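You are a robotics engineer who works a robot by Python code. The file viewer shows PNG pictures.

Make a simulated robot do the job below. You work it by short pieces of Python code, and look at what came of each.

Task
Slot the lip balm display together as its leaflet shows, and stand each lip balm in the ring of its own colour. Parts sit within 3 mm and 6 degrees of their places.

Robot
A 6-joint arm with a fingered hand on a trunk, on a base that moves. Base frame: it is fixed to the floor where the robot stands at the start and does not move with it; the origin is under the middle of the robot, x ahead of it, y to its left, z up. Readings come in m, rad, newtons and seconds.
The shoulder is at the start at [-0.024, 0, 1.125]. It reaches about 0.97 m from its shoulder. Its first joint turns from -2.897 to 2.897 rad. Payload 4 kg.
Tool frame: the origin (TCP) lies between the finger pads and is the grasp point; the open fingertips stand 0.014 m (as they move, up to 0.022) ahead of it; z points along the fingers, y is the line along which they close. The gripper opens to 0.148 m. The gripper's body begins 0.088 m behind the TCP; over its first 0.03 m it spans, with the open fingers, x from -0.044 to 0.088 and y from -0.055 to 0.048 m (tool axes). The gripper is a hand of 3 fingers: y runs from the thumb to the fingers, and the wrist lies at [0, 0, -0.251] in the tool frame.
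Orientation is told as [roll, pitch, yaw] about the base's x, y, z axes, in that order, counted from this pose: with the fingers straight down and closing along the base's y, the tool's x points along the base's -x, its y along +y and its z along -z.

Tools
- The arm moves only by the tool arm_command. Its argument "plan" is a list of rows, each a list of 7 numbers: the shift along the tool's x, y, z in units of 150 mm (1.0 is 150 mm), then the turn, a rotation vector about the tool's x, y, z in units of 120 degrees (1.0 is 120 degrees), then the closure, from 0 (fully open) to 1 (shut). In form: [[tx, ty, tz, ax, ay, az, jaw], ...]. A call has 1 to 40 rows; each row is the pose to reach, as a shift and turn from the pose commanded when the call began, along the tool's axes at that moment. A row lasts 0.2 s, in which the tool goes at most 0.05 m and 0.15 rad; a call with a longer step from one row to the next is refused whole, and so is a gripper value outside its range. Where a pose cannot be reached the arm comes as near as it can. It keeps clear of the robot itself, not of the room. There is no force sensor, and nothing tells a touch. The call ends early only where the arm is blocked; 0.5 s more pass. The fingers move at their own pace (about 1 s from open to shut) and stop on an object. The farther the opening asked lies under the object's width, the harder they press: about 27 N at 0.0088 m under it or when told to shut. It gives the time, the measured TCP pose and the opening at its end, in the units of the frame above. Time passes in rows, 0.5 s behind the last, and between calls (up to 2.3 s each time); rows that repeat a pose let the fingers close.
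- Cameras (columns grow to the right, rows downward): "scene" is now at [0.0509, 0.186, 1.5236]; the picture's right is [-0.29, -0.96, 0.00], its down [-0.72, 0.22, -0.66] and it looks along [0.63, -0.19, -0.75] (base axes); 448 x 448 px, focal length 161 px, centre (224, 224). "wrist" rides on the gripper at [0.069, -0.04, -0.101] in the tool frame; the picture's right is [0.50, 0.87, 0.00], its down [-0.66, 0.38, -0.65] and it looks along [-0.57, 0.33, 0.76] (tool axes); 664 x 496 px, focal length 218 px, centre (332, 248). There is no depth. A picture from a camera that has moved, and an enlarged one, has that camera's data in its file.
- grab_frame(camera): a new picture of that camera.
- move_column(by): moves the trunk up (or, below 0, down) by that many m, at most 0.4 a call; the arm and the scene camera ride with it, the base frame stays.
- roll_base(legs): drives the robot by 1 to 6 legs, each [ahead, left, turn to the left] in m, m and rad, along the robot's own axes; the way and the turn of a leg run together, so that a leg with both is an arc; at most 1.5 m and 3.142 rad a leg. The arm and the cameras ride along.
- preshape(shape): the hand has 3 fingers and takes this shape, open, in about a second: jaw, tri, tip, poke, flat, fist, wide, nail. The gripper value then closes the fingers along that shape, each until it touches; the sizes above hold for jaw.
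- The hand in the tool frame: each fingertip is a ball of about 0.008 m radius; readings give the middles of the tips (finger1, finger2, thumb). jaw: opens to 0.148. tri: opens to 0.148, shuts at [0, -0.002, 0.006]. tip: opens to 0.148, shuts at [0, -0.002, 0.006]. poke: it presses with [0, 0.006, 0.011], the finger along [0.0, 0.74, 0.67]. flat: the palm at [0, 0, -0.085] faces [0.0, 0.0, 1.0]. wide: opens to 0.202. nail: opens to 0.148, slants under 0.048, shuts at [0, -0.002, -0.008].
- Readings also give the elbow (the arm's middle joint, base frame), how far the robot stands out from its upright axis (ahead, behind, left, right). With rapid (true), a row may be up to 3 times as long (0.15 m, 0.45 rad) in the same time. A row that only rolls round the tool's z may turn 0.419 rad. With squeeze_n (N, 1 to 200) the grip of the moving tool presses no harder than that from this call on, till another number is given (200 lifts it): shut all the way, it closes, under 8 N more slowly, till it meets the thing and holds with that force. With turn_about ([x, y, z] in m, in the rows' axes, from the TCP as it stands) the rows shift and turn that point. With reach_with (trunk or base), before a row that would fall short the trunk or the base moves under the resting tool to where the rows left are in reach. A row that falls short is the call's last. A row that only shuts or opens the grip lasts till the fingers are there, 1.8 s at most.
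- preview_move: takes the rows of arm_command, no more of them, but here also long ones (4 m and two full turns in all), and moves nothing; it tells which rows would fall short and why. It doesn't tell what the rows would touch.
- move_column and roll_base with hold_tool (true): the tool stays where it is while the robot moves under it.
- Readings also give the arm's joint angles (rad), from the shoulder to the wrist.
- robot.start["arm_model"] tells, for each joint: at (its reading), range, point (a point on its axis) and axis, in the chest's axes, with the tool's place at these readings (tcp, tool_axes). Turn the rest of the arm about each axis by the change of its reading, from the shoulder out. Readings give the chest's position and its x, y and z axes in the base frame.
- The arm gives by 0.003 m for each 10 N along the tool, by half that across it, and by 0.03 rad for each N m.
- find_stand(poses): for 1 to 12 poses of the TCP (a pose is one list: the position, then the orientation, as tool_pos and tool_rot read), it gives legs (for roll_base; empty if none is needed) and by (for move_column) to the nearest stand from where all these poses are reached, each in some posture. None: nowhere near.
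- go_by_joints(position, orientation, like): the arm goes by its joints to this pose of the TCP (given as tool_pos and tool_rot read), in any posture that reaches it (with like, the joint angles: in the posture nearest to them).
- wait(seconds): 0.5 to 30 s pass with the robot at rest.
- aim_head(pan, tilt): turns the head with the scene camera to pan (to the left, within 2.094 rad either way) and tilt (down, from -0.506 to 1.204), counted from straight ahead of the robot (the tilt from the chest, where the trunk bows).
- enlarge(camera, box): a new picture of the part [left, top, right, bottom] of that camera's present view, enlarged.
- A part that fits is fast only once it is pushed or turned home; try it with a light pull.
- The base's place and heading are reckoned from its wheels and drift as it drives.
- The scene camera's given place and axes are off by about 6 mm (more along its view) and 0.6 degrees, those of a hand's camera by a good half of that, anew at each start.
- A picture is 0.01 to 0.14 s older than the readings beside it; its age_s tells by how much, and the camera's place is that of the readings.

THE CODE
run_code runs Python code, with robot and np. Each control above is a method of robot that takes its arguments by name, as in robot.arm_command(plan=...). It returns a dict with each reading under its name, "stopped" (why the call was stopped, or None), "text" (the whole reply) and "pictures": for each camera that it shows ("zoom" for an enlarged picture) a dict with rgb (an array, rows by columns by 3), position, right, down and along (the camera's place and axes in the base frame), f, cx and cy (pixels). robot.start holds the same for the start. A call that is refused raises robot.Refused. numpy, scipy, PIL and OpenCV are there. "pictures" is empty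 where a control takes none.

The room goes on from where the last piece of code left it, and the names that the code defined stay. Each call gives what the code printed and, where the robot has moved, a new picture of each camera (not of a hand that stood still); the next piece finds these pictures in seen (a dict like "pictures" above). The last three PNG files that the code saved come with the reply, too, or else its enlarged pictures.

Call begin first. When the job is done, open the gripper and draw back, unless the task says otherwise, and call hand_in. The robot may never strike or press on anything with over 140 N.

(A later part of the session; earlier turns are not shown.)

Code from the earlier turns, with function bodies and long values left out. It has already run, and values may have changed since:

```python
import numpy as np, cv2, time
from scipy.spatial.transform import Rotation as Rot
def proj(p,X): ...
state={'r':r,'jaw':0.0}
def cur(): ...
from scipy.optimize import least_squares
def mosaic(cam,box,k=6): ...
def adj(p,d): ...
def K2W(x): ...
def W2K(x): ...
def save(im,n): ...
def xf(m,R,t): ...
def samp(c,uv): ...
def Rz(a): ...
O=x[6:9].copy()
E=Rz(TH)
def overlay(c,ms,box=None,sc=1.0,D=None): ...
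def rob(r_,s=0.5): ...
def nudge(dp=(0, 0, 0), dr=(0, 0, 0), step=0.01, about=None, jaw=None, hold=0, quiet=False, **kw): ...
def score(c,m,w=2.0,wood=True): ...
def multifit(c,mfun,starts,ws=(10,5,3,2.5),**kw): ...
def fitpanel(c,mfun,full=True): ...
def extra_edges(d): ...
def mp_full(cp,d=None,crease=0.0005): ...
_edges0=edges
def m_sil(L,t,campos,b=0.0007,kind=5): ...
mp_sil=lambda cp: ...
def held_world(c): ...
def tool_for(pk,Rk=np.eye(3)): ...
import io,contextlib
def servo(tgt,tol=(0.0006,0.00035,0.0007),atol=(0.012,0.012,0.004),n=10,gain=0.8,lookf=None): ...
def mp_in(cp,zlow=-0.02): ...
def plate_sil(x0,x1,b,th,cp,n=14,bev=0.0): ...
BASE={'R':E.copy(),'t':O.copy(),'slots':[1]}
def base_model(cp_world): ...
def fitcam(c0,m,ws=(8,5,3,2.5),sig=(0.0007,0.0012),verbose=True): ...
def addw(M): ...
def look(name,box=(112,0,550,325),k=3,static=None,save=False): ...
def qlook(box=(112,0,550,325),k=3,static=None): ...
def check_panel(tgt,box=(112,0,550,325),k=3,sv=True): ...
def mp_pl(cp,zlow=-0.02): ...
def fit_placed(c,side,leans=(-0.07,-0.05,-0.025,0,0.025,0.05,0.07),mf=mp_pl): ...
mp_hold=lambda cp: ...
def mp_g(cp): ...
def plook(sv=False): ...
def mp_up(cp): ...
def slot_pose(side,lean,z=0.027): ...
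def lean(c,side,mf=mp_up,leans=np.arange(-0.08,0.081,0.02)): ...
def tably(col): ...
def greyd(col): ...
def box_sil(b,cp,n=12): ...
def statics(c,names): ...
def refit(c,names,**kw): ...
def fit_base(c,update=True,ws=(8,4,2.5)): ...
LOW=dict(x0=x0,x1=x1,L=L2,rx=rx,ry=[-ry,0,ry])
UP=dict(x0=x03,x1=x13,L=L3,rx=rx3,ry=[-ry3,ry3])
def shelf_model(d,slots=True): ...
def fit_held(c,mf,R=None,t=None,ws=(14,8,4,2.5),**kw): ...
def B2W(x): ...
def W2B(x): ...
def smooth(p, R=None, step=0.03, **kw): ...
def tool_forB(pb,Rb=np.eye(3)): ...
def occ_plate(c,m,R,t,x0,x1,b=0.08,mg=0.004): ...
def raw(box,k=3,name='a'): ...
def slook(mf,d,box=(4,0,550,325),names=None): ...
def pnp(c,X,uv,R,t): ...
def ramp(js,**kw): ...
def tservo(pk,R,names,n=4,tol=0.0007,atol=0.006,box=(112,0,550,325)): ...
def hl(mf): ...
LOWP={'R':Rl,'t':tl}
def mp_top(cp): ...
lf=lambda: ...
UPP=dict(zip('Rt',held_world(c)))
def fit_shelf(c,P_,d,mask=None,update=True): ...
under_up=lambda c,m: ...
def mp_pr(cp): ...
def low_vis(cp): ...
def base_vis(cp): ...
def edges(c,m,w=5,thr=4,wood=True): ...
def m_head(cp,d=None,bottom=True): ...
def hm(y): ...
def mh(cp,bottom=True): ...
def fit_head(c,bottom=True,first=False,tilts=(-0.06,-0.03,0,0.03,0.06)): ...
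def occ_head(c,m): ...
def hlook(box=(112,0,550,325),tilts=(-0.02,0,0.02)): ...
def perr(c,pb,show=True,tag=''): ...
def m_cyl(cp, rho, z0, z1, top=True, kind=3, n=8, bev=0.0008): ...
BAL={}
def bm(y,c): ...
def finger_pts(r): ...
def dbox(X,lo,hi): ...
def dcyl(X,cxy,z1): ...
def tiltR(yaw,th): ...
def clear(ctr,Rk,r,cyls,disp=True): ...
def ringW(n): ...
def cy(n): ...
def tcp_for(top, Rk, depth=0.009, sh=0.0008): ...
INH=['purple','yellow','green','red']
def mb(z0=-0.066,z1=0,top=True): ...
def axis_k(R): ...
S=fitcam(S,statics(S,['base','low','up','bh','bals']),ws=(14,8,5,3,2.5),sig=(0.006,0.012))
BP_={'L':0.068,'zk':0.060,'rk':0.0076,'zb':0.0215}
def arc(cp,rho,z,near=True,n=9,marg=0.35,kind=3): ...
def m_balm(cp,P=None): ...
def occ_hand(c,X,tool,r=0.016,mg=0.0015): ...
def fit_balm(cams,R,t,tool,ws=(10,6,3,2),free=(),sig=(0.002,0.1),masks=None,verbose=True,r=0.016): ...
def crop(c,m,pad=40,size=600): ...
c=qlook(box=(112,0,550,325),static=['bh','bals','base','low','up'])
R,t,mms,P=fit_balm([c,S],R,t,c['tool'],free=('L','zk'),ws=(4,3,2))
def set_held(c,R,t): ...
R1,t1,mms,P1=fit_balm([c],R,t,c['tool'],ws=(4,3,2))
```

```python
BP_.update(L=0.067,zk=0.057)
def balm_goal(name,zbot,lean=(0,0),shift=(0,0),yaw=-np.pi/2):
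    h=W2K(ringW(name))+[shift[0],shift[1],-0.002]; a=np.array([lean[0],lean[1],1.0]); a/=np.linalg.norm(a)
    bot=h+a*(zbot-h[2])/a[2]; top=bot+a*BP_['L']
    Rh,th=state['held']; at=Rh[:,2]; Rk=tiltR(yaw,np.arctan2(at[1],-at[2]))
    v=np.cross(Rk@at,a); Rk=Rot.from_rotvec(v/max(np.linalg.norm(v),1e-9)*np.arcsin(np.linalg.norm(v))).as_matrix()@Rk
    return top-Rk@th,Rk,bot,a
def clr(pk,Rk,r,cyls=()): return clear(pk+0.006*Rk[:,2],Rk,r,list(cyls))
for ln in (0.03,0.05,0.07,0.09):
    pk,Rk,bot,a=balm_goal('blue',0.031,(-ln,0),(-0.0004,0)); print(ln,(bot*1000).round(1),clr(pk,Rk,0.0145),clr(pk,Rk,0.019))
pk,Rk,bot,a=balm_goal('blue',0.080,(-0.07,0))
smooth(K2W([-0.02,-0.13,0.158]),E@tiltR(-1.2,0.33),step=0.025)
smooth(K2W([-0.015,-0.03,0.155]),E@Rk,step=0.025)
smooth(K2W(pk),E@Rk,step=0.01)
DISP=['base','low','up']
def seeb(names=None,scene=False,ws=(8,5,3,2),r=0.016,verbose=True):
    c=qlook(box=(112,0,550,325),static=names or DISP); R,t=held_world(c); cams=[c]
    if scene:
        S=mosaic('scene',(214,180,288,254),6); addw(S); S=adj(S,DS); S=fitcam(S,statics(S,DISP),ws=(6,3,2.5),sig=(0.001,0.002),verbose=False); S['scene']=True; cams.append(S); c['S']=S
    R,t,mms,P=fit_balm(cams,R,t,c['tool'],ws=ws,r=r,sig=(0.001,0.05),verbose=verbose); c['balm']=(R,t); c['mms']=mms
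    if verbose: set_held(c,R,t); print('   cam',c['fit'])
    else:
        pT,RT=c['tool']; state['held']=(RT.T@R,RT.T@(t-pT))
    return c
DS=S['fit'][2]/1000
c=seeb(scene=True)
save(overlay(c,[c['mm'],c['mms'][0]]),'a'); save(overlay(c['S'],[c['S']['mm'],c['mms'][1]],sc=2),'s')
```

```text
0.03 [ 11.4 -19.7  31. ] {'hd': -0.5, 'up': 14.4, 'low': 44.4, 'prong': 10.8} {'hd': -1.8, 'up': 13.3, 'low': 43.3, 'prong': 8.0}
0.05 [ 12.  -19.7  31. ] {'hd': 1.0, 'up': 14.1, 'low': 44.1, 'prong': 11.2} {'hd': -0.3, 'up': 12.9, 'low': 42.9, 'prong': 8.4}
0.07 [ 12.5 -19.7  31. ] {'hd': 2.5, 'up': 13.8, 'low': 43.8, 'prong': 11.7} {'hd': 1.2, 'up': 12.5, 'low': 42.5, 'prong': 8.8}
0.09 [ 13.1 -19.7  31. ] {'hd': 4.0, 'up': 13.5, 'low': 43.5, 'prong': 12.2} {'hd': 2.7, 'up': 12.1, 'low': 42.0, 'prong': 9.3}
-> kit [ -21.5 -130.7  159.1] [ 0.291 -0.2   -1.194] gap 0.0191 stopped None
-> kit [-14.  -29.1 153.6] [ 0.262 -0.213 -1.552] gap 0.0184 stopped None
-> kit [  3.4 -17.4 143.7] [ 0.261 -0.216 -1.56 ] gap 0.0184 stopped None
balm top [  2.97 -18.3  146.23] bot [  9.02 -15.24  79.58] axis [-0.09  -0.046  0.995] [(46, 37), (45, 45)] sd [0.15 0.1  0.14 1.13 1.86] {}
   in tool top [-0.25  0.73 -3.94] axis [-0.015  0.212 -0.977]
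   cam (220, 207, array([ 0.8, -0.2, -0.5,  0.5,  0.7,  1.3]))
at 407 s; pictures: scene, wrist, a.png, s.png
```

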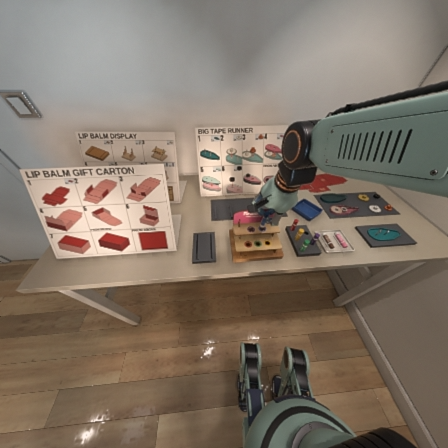

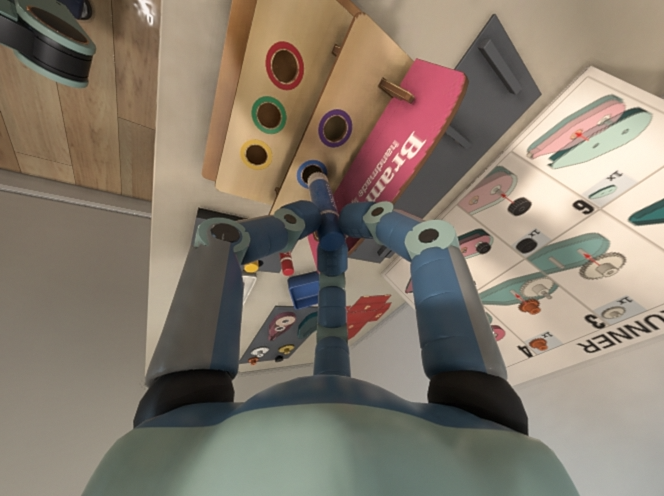

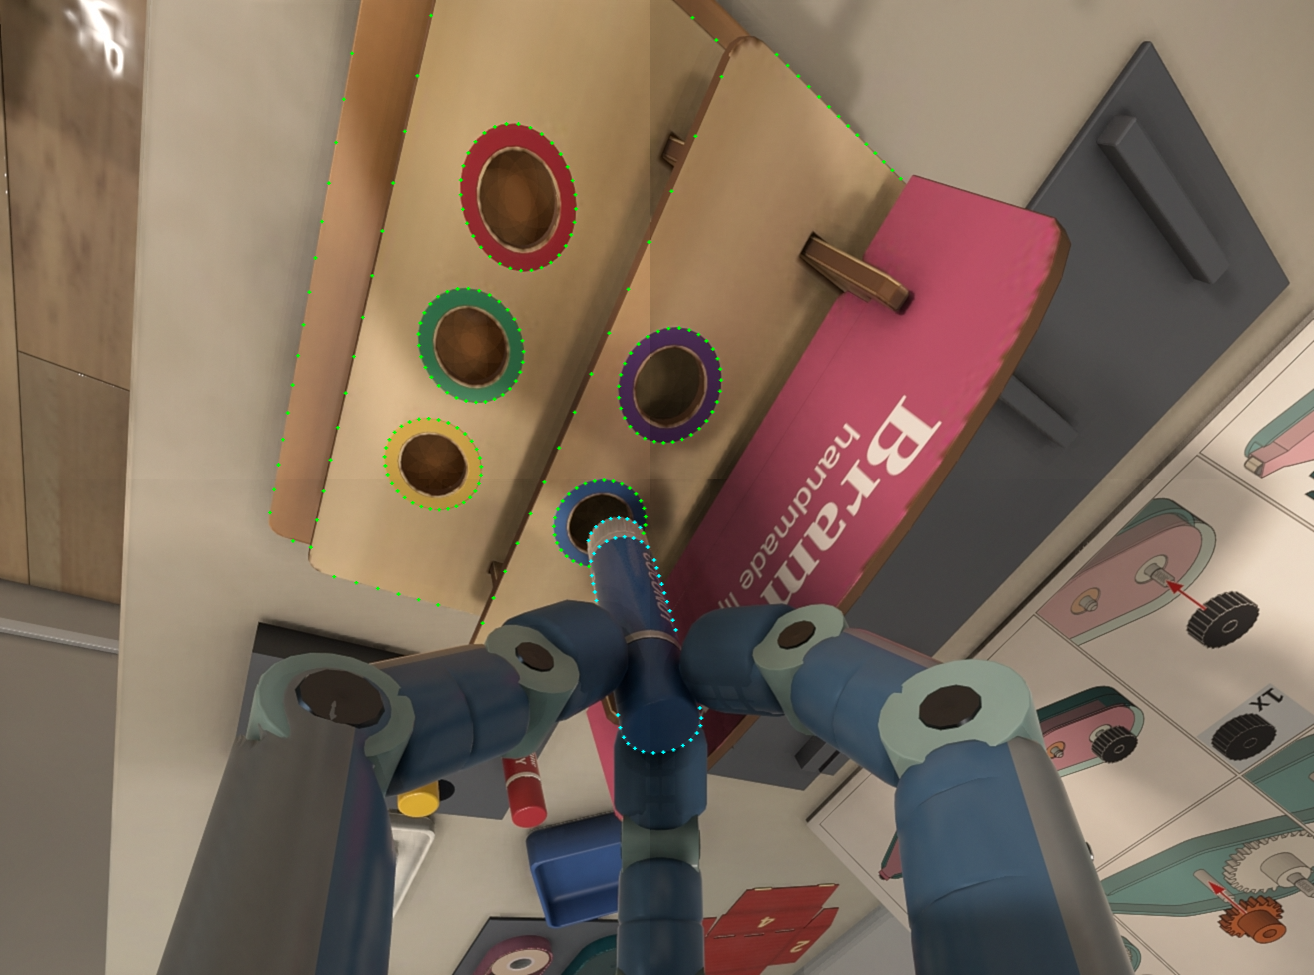

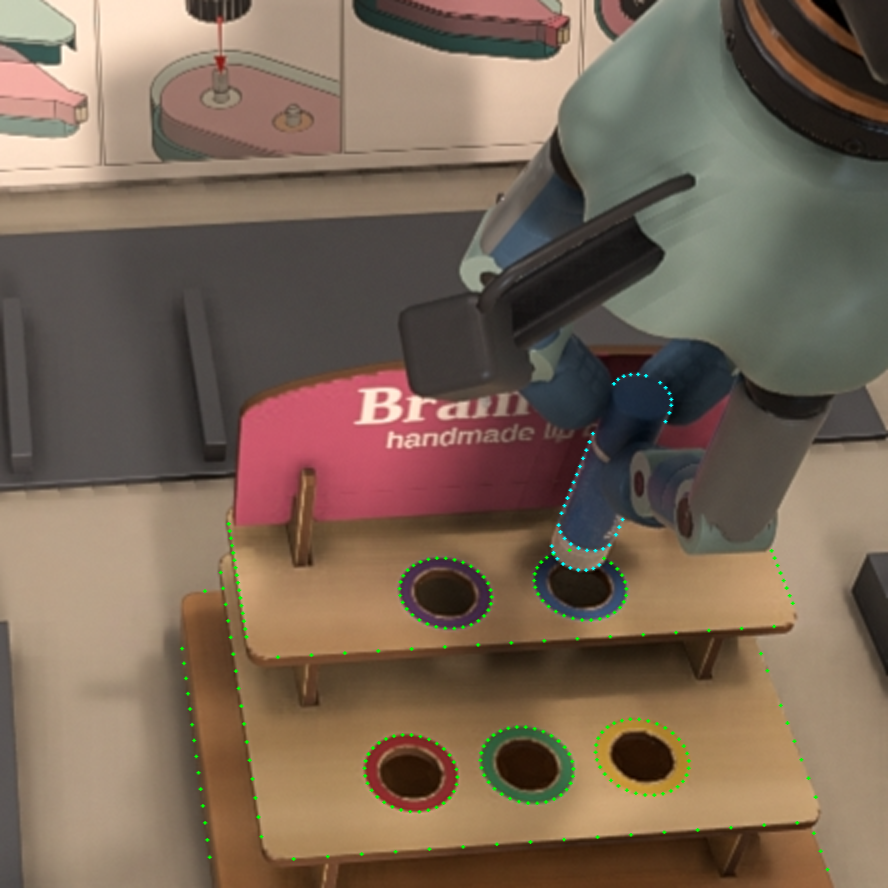

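```python
def bservo(name,zbot,lean=(0,0),shift=(0,0),yaw=-np.pi/2,n=4,tol=0.0005,ztol=0.001,atol=0.015,c=None,scene=True,names=None):
    for i in range(n):
        if c is None or i>0: c=seeb(names=names,scene=scene,verbose=False)
        pk,Rk,bot,a=balm_goal(name,zbot,lean,shift,yaw); R,t=c['balm']; bw=t-R[:,2]*BP_['L']
        e=W2K(bw)-bot; ea=E.T@Rot.from_matrix(c['tool'][1]@(E@Rk).T).as_rotvec()
        # error across the axis
        el=e-a*e[2]/a[2]
        print(i,'bot',(W2K(bw)*1000).round(1),'err',(el[:2]*1000).round(2),round(e[2]*1000,2),'axis',axis_k(R)[:2].round(3),'ang',(ea*1000).round(0),'held',state['held'][0][:2,2].round(3),c['fit'][:2])
        if (np.all(np.abs(el[:2])<tol) and abs(e[2])<ztol and np.all(np.abs(ea[:2])<atol)) or i==n-1: break
        g_=np.where(np.abs(e)>0.003,1.0,0.8)
        dr=-0.9*np.where(np.abs(ea)>atol*0.8,ea,0)
        nudge(-g_*np.where(np.abs(e)>np.array([tol,tol,ztol])*0.5,e,0),dr,step=0.003,about=cur()[0]+(bw-c['tool'][0]),hold=2,quiet=True)
    return c
def showb(c,size=600):
    ims=[crop(c,c['mms'][0],90,size)]
    if 'S' in c: ims.append(crop(c['S'],c['mms'][1],70,size))
    save(np.hstack(ims),'a')
LEAN=(-0.08,0)
c=bservo('blue',0.072,LEAN,n=3,tol=0.001,c=c)
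c=bservo('blue',0.0645,LEAN,n=5,tol=0.0004,c=c)
showb(c)
```

```text
0 bot [  9.  -15.2  79.6] err [-0.3   4.43] 7.58 axis [-0.09  -0.046] ang [ 46. -11.   4.] held [-0.015  0.212] (220, 207)
1 bot [ 10.  -20.7  70.6] err [-0.09 -1.03] -1.35 axis [-0.095 -0.013] ang [ 13. -15.   4.] held [-0.014  0.204] (216, 199)
2 bot [ 10.  -20.3  72.1] err [ 0.06 -0.65] 0.13 axis [-0.085  0.003] ang [-3. -5.  4.] held [-0.014  0.204] (217, 196)
0 bot [ 10.  -20.3  72.1] err [ 0.06 -0.65] 7.63 axis [-0.085  0.003] ang [-3. -5.  4.] held [-0.014  0.204] (217, 196)
1 bot [ 10.2 -20.2  64.7] err [-0.32 -0.51] 0.22 axis [-0.086  0.004] ang [-4. -7.  3.] held [-0.014  0.203] (220, 199)
2 bot [ 10.3 -19.2  64.7] err [-0.2   0.49] 0.2 axis [-0.087  0.003] ang [-4. -7.  4.] held [-0.013  0.204] (221, 201)
3 bot [ 10.4 -21.7  64.5] err [-0.1  -2.02] 0.02 axis [-0.065  0.05 ] ang [-50.  15.  -2.] held [0.033 0.224] (219, 197)
4 bot [ 10.1 -20.4  64.2] err [-0.43 -0.75] -0.29 axis [-0.074  0.023] ang [-23.   6.  -3.] held [0.048 0.228] (219, 200)
at 412 s; pictures: scene, wrist, a.png
```

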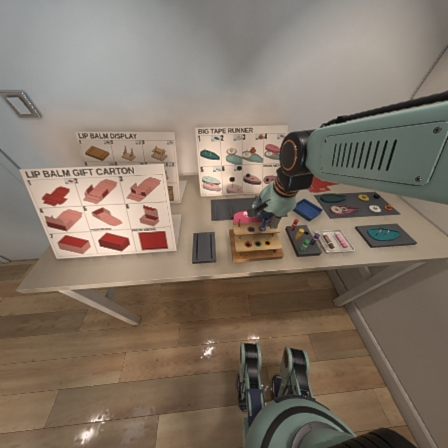

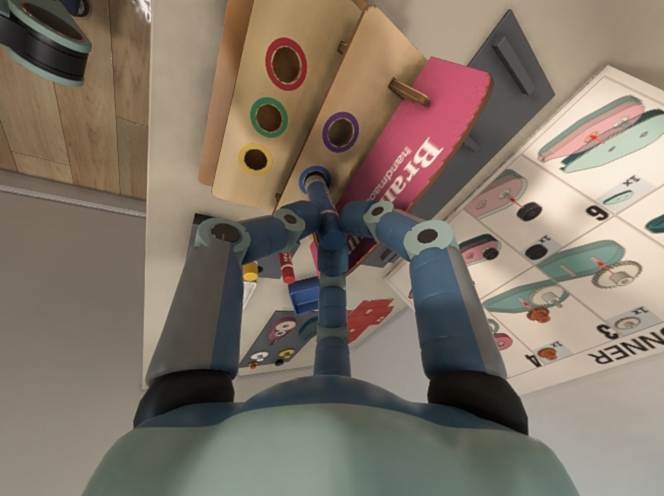

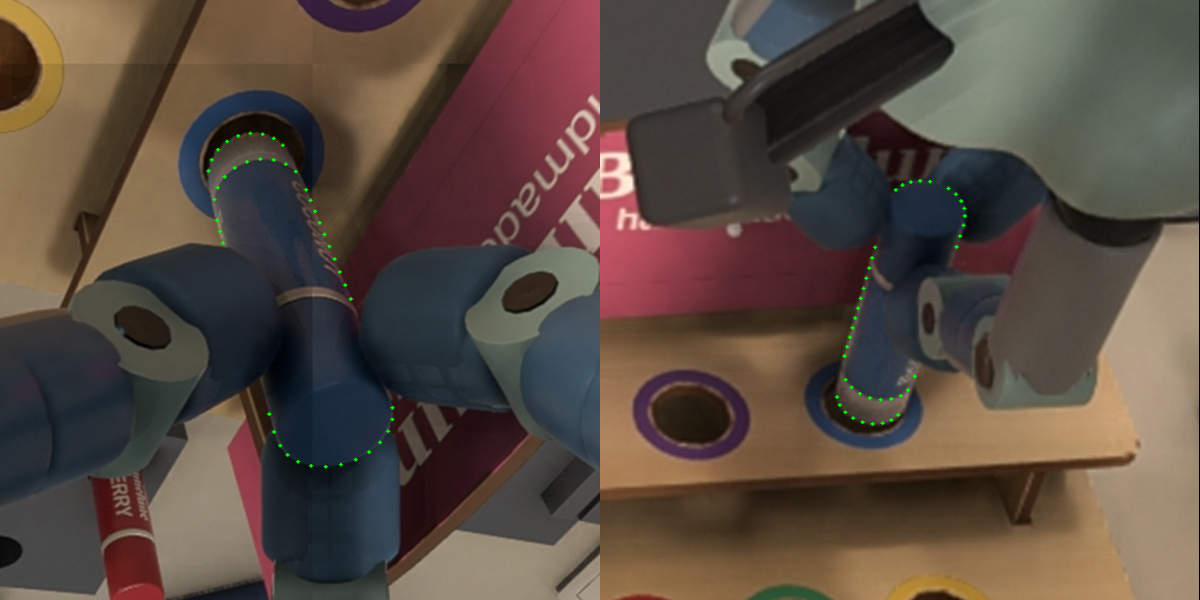

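```python
c=bservo('blue',0.0628,LEAN,n=4,tol=0.0005,atol=0.03,c=c)
R,t=c['balm']; e=W2K(t-R[:,2]*BP_['L'])-balm_goal('blue',0.057,LEAN)[2]
print(e*1000)
if np.hypot(e[0]+0.0005,e[1])<0.0009:
    nudge(-e*[0.8,0.8,1],step=0.002,hold=2)
    c=seeb(scene=True)
showb(c)
```

```text
0 bot [ 10.1 -20.4  64.2] err [-0.43 -0.75] 1.41 axis [-0.074  0.023] ang [-23.   6.  -3.] held [0.048 0.228] (219, 200)
1 bot [ 11.6 -19.3  64. ] err [1.04 0.37] 1.21 axis [-0.099 -0.   ] ang [  0. -19.  -2.] held [0.025 0.204] (225, 205)
2 bot [ 10.9 -19.1  62.6] err [0.18 0.57] -0.22 axis [-0.1   -0.001] ang [  1. -20.  -1.] held [0.026 0.202] (223, 201)
3 bot [ 11.  -19.2  62.5] err [0.32 0.5 ] -0.28 axis [-0.1   -0.001] ang [  1. -20.  -1.] held [0.026 0.202] (221, 201)
[-0.1204  0.5035  5.5166]
-> kit [  4.2 -20.8 120.4] [ 0.255 -0.221 -1.559] gap 0.0176 stopped None
balm top [  2.73 -20.39 124.73] bot [ 10.23 -19.68  58.15] axis [-0.112 -0.011  0.994] [(46, 40), (41, 41)] sd [0.15 0.11 0.14 1.02 1.93] {}
   in tool top [ 0.56  0.06 -4.34] axis [ 0.015  0.189 -0.982]
   cam (224, 205, array([-0.3, -0.2, -0.6,  0.2,  0.7,  0.1]))
at 415 s; pictures: scene, wrist, a.png
```

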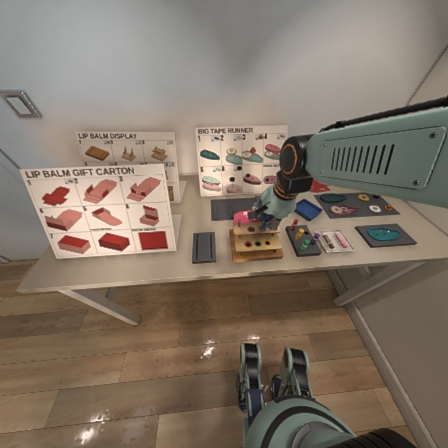

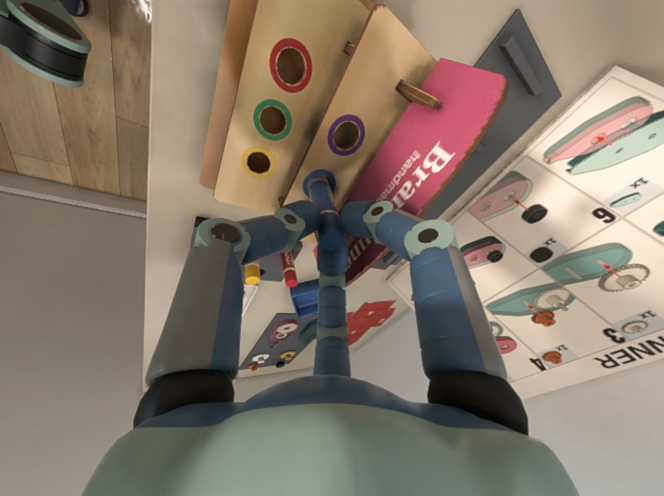

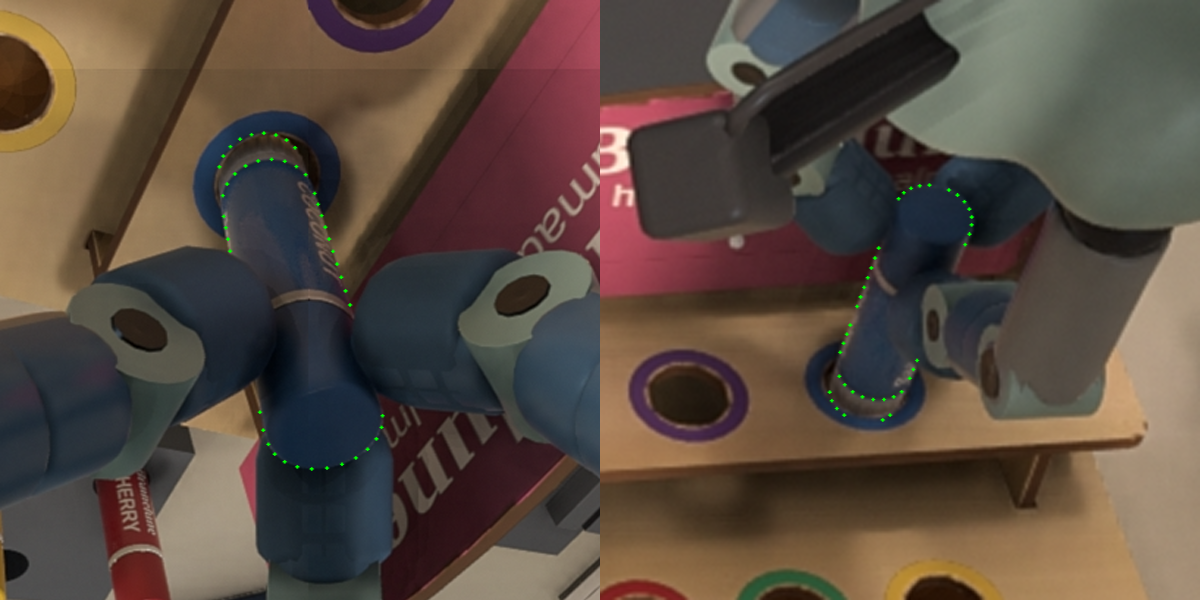

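```python
ZCUT={'z':0.061}
def zmask(c,m): return (m[:,2]-O[2])>ZCUT['z']+0.001
def seeb(names=None,scene=True,ws=(8,5,3,2),r=0.016,verbose=True,Rt=None,sig=(0.001,0.05)):
    c=qlook(box=(112,0,550,325),static=names or DISP); R,t=held_world(c) if Rt is None else Rt; cams=[c]
    if scene:
        S=mosaic('scene',(214,180,288,254),6); addw(S); S=adj(S,DS); S=fitcam(S,statics(S,DISP),ws=(6,3,2.5),sig=(0.001,0.002),verbose=False); S['scene']=True; cams.append(S); c['S']=S
    R,t,mms,P=fit_balm(cams,R,t,c['tool'],ws=ws,r=r,sig=sig,verbose=verbose,masks=zmask); c['balm']=(R,t); c['mms']=mms
    if verbose: set_held(c,R,t); print('   cam',c['fit'])
    else:
        pT,RT=c['tool']; state['held']=(RT.T@R,RT.T@(t-pT))
    return c
def lower_to(c,name,zbot,lean,shift=(0,0),step=0.003,g=0.9):
    pk,Rk,bot,a=balm_goal(name,zbot,lean,shift); top=bot+a*BP_['L']
    e=W2K(c['balm'][1])-top
    nudge(-e*[g,g,1],step=step,hold=2,quiet=True)
def status(c,name,cyls=(),rs=(0.0145,0.019)):
    R,t=c['balm']; a=axis_k(R); top=W2K(t); h=W2K(ringW(name))-[0,0,0.002]; at=top+a*(h[2]-top[2])/a[2]
    pk=W2K(c['tool'][0]); Rk=E.T@c['tool'][1]
    print('top',(top*1000).round(1),'bot',((top-a*BP_['L'])*1000).round(1),'at hole',((at-h)[:2]*1000).round(2),'axis',a[:2].round(3),'held',state['held'][0][:2,2].round(3),(state['held'][1]*1000).round(1),[clr(pk,Rk,r_,cyls) for r_ in rs])
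for zb in (0.049,0.040):
    lower_to(c,'blue',zb,(-0.09,0),(-0.0002,0))
    c=seeb(verbose=False); status(c,'blue')
showb(c)
```

```text
top [  5.6 -20.1 113.8] bot [ 11.7 -18.9  47.1] at hole [-0.35  0.58] axis [-0.091 -0.019] held [0.008 0.21 ] [ 0.5  0.3 -4.2] [{'hd': 6.2, 'up': 29.7, 'low': 59.7, 'prong': 19.2}, {'hd': 4.8, 'up': 28.3, 'low': 58.3, 'prong': 15.7}]
top [  6.9 -19.7 106.6] bot [ 12.1 -19.4  39.8] at hole [-0.34  0.21] axis [-0.078 -0.005] held [0.02  0.224] [ 0.3  0.6 -3.7] [{'hd': 4.5, 'up': 22.8, 'low': 52.8, 'prong': 16.1}, {'hd': 3.3, 'up': 21.5, 'low': 51.4, 'prong': 12.9}]
at 418 s; pictures: scene, wrist, a.png
```

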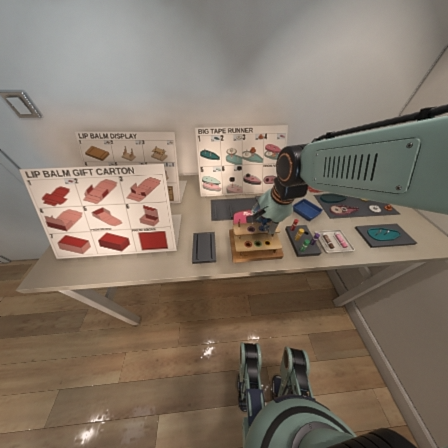

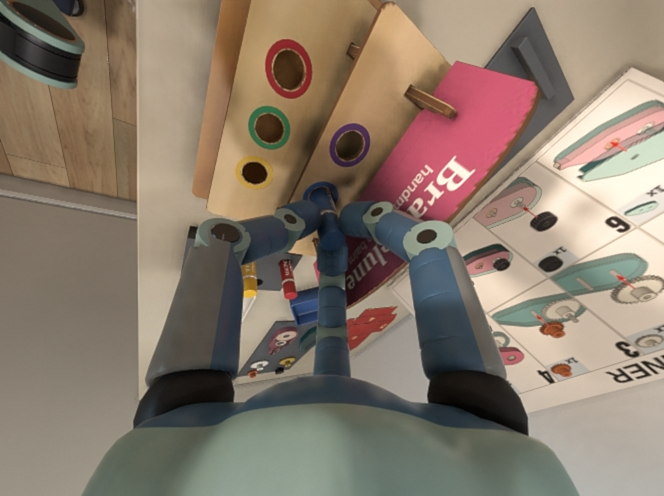

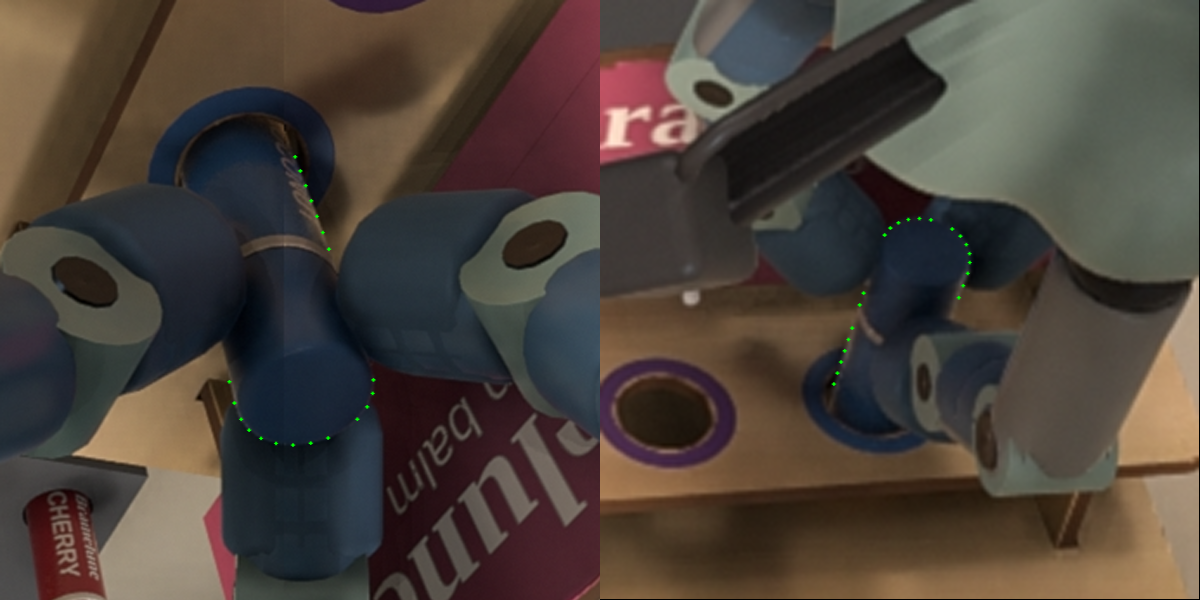

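```python
lower_to(c,'blue',0.034,(-0.075,0),(-0.0004,0),step=0.002)
c=seeb(verbose=False); status(c,'blue')
lower_to(c,'blue',0.0318,(-0.075,0),(-0.0004,0),step=0.002,g=0.7)
c=seeb(verbose=False); status(c,'blue')
showb(c)
```

```text
top [  8.1 -18.5 100.6] bot [ 13.6 -18.4  33.8] at hole [0.52 1.22] axis [-0.082 -0.001] held [0.023 0.221] [ 0.   0.7 -3.3] [{'hd': 2.8, 'up': 17.2, 'low': 47.2, 'prong': 14.3}, {'hd': 1.7, 'up': 15.8, 'low': 45.8, 'prong': 11.3}]
top [  7.8 -21.4  98.6] bot [ 16.7 -19.7  32.2] at hole [ 2.14 -0.69] axis [-0.132 -0.025] held [-0.     0.173] [-0.8  0.7 -3.1] [{'hd': 2.8, 'up': 15.4, 'low': 45.4, 'prong': 11.9}, {'hd': 1.7, 'up': 14.1, 'low': 44.1, 'prong': 9.0}]
at 420 s; pictures: scene, wrist, a.png
```

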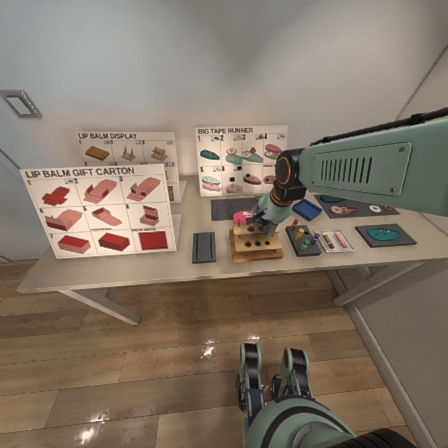

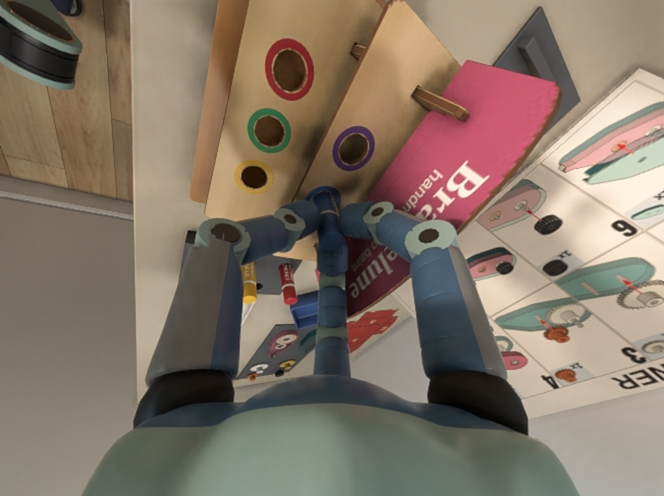

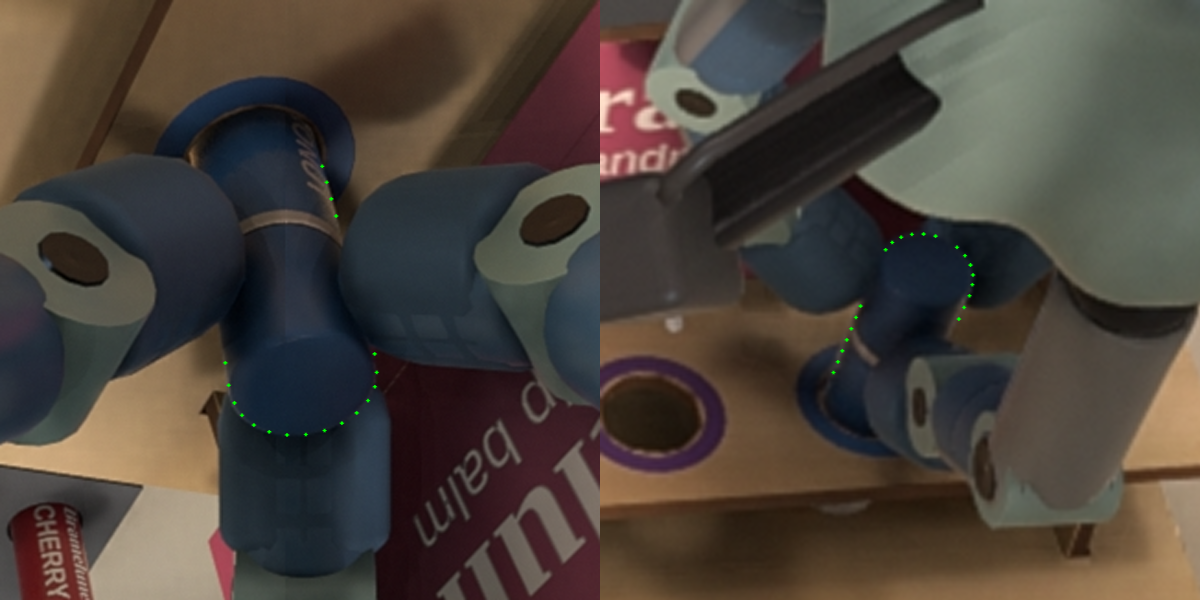

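```python
from scipy.ndimage import map_coordinates
# band position from the balms still in the holder
def prof(c,R,t,zs):
    cp=R.T@(c['position']-t); out=[]
    for z_ in zs:
        m=xf(arc(cp,0.008,z_,marg=0.7),R,t); uv=proj(c,m[:,:3]); out.append(samp(c,uv[:,None,:])[:,0].min(1).mean())
    return np.array(out)
zs=np.arange(-0.028,-0.015,0.0005)
print((zs*1000).round(1))
for n in INH: print(n,prof(S,E,K2W(BAL[n]),zs).round(0))
save(np.hstack([cv2.resize(c['rgb'][480:820,500:840],(700,700),interpolation=cv2.INTER_CUBIC),np.clip(cv2.resize(c['S']['rgb'][200:400,220:420],(700,700),interpolation=cv2.INTER_CUBIC)*1.6,0,255).astype(np.uint8)]),'a')
print(c['fit'],c['S']['fit'],state['r']['fingertips'])
```

```text
[-28.  -27.5 -27.  -26.5 -26.  -25.5 -25.  -24.5 -24.  -23.5 -23.  -22.5
 -22.  -21.5 -21.  -20.5 -20.  -19.5 -19.  -18.5 -18.  -17.5 -17.  -16.5
 -16.  -15.5]
purple [ 48.  52.  51.  47.  43.  39.  35.  31.  31.  31.  31.  31.  31.  32.
  39.  58.  84. 100. 110. 118. 112.  85.  56.  39.  35.  35.]
yellow [ 45.  45.  45.  44.  42.  38.  34.  31.  29.  29.  29.  30.  31.  35.
  43.  56.  74.  89.  99. 101.  87.  66.  49.  39.  33.  30.]
green [ 61.  59.  57.  57.  57.  57.  57.  57.  57.  57.  57.  57.  57.  59.
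  65.  81. 106. 126. 138. 140. 125.  97.  72.  58.  54.  53.]
red [ 41.  44.  47.  46.  40.  35.  31.  28.  27.  27.  27.  27.  26.  26.
  32.  47.  68.  87.  97. 101.  92.  69.  46.  32.  27.  27.]
(209, 141, array([-0.6,  0.6,  1.3, -0.8,  0.1,  2.2])) (240, 237, array([ 0.4,  0.1, -0.2, -0.1,  0.3,  1.8])) [[0.0112, 0.0068, 0.004], [-0.0121, 0.0073, 0.0044], [-0.0006, -0.0161, 0.0044]]
at 420 s; pictures: a.png
```

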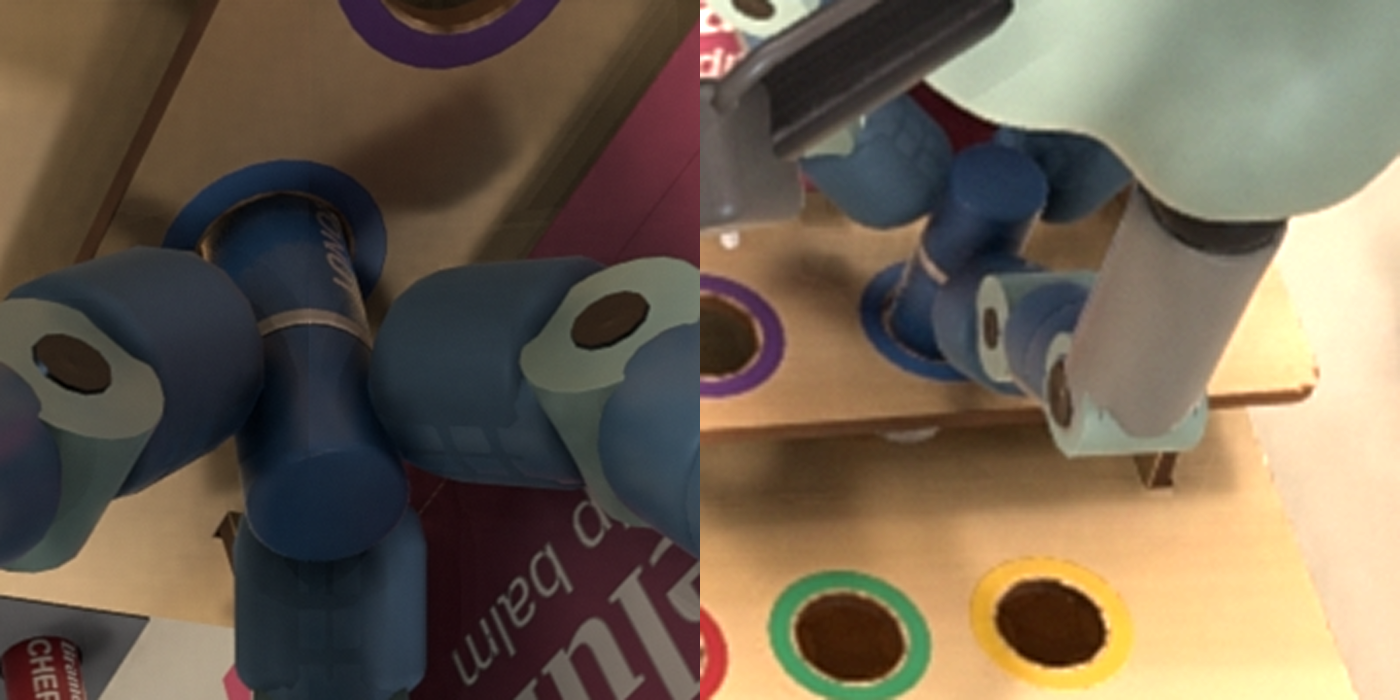

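```python
def m_balm(cp,P=None):
    P=P or BP_
    a1=arc(cp,0.0079,-0.0177,kind=0,marg=0.5); a1[:,8]=-1; a2=arc(cp,0.0079,-0.0202,kind=0,marg=0.5)
    return np.vstack([m_cyl(cp,0.008,-P['zk'],0,True,n=24),arc(cp,0.008,-P['zk']),arc(cp,P['rk'],-P['L']),a1,a2])
def frame(c):
    cb=dict(c)
    with contextlib.redirect_stdout(io.StringIO()): cb=refit(c,['base','ph','bh'])
    print('cam',cb['fit'])
    fit_shelf(cb,LOWP,LOW,under_up,update=False); fit_shelf(cb,UPP,UP,update=False)
    return cb
print('ref',(W2B(LOWP['t'])*1000).round(2),(W2B(UPP['t'])*1000).round(2))
cb=frame(c); sb=frame(c['S'])
R,t=c['balm']
R,t,mms,P=fit_balm([c,c['S']],R,t,c['tool'],ws=(4,3,2),masks=zmask)
save(overlay(c,[statics(c,DISP),mms[0]],box=(150,0,1100,900),sc=1.2),'a')
save(overlay(c['S'],[statics(c['S'],DISP),mms[1]],sc=2.2),'s')
```

```text
ref [22.35  0.07 30.63] [34.42 -0.33 60.74]
cam (44, 43, array([ 0.2,  0.2,  0. ,  0.5,  1.1, -0.9]))
shelf [22.7  -0.01 30.6 ] [-0.1 -1.7  1.5] 109
shelf [35.22 -0.09 60.48] [1.4 1.  1.9] 89
cam (28, 28, array([-0.1, -0.1, -0. ,  0.1, -0.3, -0. ]))
shelf [22.48  0.24 30.6 ] [ 0.3 -1.1 -0.8] 137
shelf [34.89  0.25 60.72] [1.4 2.8 0.7] 87
balm top [  7.73 -21.43  98.93] bot [ 14.59 -17.25  32.41] axis [-0.102 -0.062  0.993] [(32, 27), (28, 28)] sd [ 0.2   0.14  0.16  2.62 10.75] {}
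at 420 s; pictures: a.png, s.png
```

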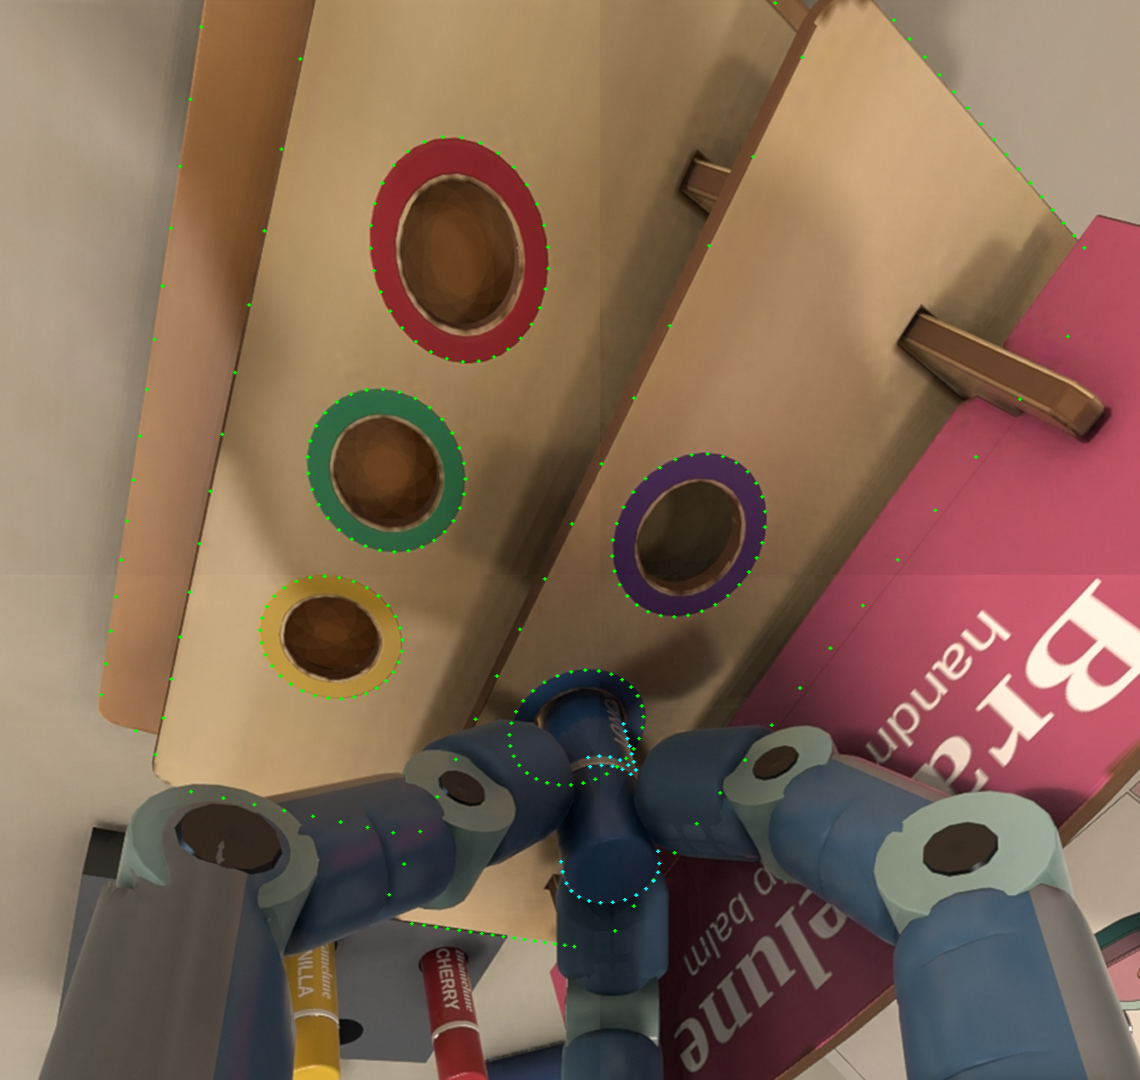

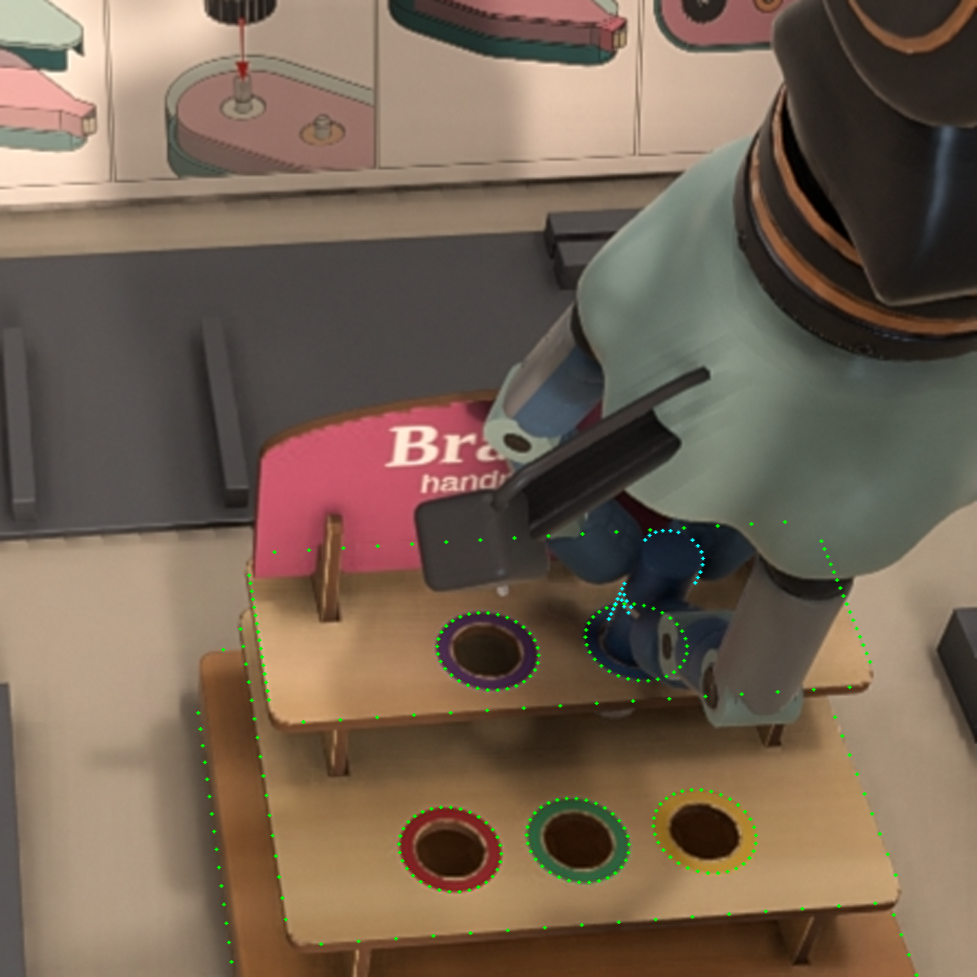

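```python
def occ_shelf(c,X,P_,x0,x1,holes):
    o=(np.array(c['position'])-P_['t'])@P_['R']; Y=(X-P_['t'])@P_['R']; out=np.zeros(len(X),bool)
    for z_ in (0.0003,-0.002,-0.0043):
        s=(z_-o[2])/(Y[:,2]-o[2]); Q=o+(Y-o)*s[:,None]
        ins=(s<1)&(Q[:,0]>x0-0.0005)&(Q[:,0]<x1)&(np.abs(Q[:,1])<0.08)
        out|=ins
    return out
def zmask(c,m):
    X=m[:,:3]
    return ~(occ_shelf(c,X,UPP,-0.0426,0.017,None)|occ_shelf(c,X,LOWP,-0.078,0.036,None))
UPP['t']=UPP['t']+BASE['R']@[0.0006,0.0003,0]; UPP['R']=Rz(0.004)@UPP['R']
c=refit(c,DISP) | {k:c[k] for k in ('S','balm')}
S2=fitcam(c['S'],statics(c['S'],DISP),ws=(3,2.5))
R,t,mms,P=fit_balm([c,S2],R,t,c['tool'],ws=(5,3,2),masks=zmask)
c['balm']=(R,t); c['mms']=mms; c['S']=S2; set_held(c,R,t); status(c,'blue'); print(W2K(ringW('blue')))
im=np.clip(crop(S2,mms[1],25,800)*1.5,0,255).astype(np.uint8); save(im,'a')
```

```text
camfit n 213 inl 177 med 0.45 d [ 0.27  0.39 -0.43  0.59 -0.25  0.05]
camfit n 240 inl 238 med 0.15 d [-0.06 -0.12 -0.42  0.12 -0.17  0.13]
balm top [  7.43 -21.    99.67] bot [ 15.19 -17.7   33.2 ] axis [-0.116 -0.049  0.992] [(33, 28), (35, 35)] sd [0.16 0.1  0.15 2.28 4.13] {}
   in tool top [-0.54  0.39 -3.67] axis [-0.024  0.188 -0.982]
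top [  7.4 -21.   99.7] bot [ 15.2 -17.7  33.2] at hole [0.54 0.48] axis [-0.116 -0.049] held [-0.024  0.188] [-0.5  0.4 -3.7] [{'hd': 2.8, 'up': 16.0, 'low': 46.0, 'prong': 12.3}, {'hd': 1.8, 'up': 14.6, 'low': 44.6, 'prong': 9.3}]
[ 0.0117 -0.0195  0.0608]
at 420 s; pictures: a.png
```

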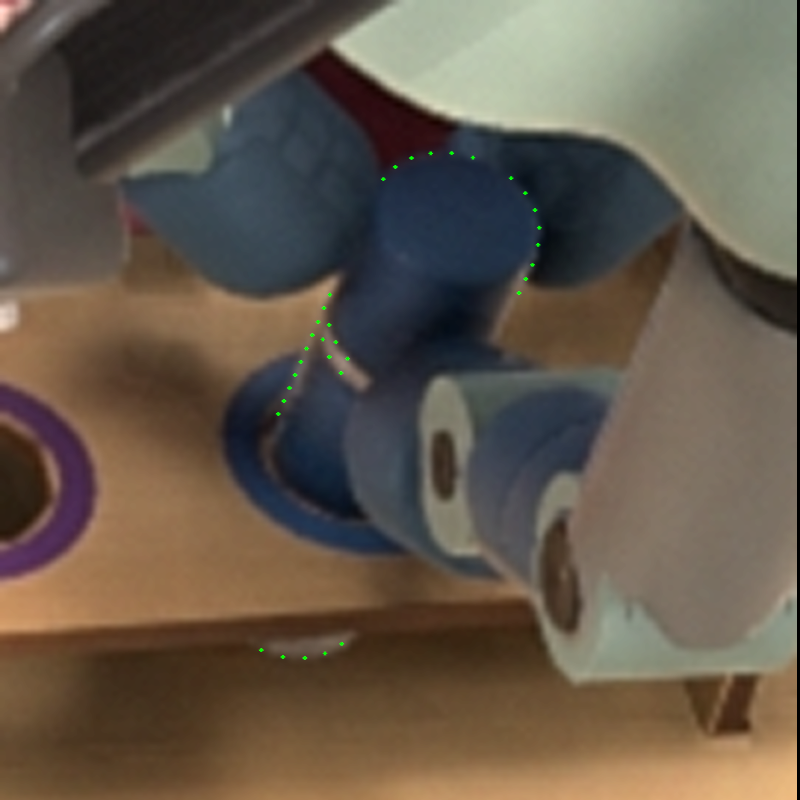

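```python
nudge([0,0.0010,-0.0012],step=0.002,hold=1)
ramp([0.92,0.92],squeeze_n=2)
ramp([0.84,0.84,0.84])
Rt=c['balm']
c=seeb(verbose=False,Rt=Rt,r=0.0195,sig=(0.002,0.08)); status(c,'blue',rs=(0.0195,)); print(c['fit'],W2K(c['tool'][0]))
showb(c)
```

```text
-> kit [  8.8 -19.3  93.8] [ 0.256 -0.221 -1.559] gap 0.0182 stopped None
jaw 0.92 gap 0.0179 tips [[0.0126, 0.0073, 0.0049], [-0.0118, 0.0069, 0.0033], [-0.0006, -0.0161, 0.0044]] None
jaw 0.84 gap 0.0232 tips [[0.0172, 0.0105, 0.0058], [-0.0176, 0.0101, 0.0056], [-0.0002, -0.0203, 0.0063]] None
top [  7.9 -20.   98.8] bot [ 15.4 -17.9  32.2] at hole [0.77 0.72] axis [-0.112 -0.031] held [-0.004  0.188] [-0.7  1.1 -5. ] [{'hd': 0.9, 'up': 12.1, 'low': 42.1, 'prong': 8.8}]
(201, 133, array([-0.4, -0.2,  0.7,  0. , -0.4,  1.7])) [ 0.0084 -0.0191  0.0936]
at 422 s; pictures: scene, wrist, a.png
```

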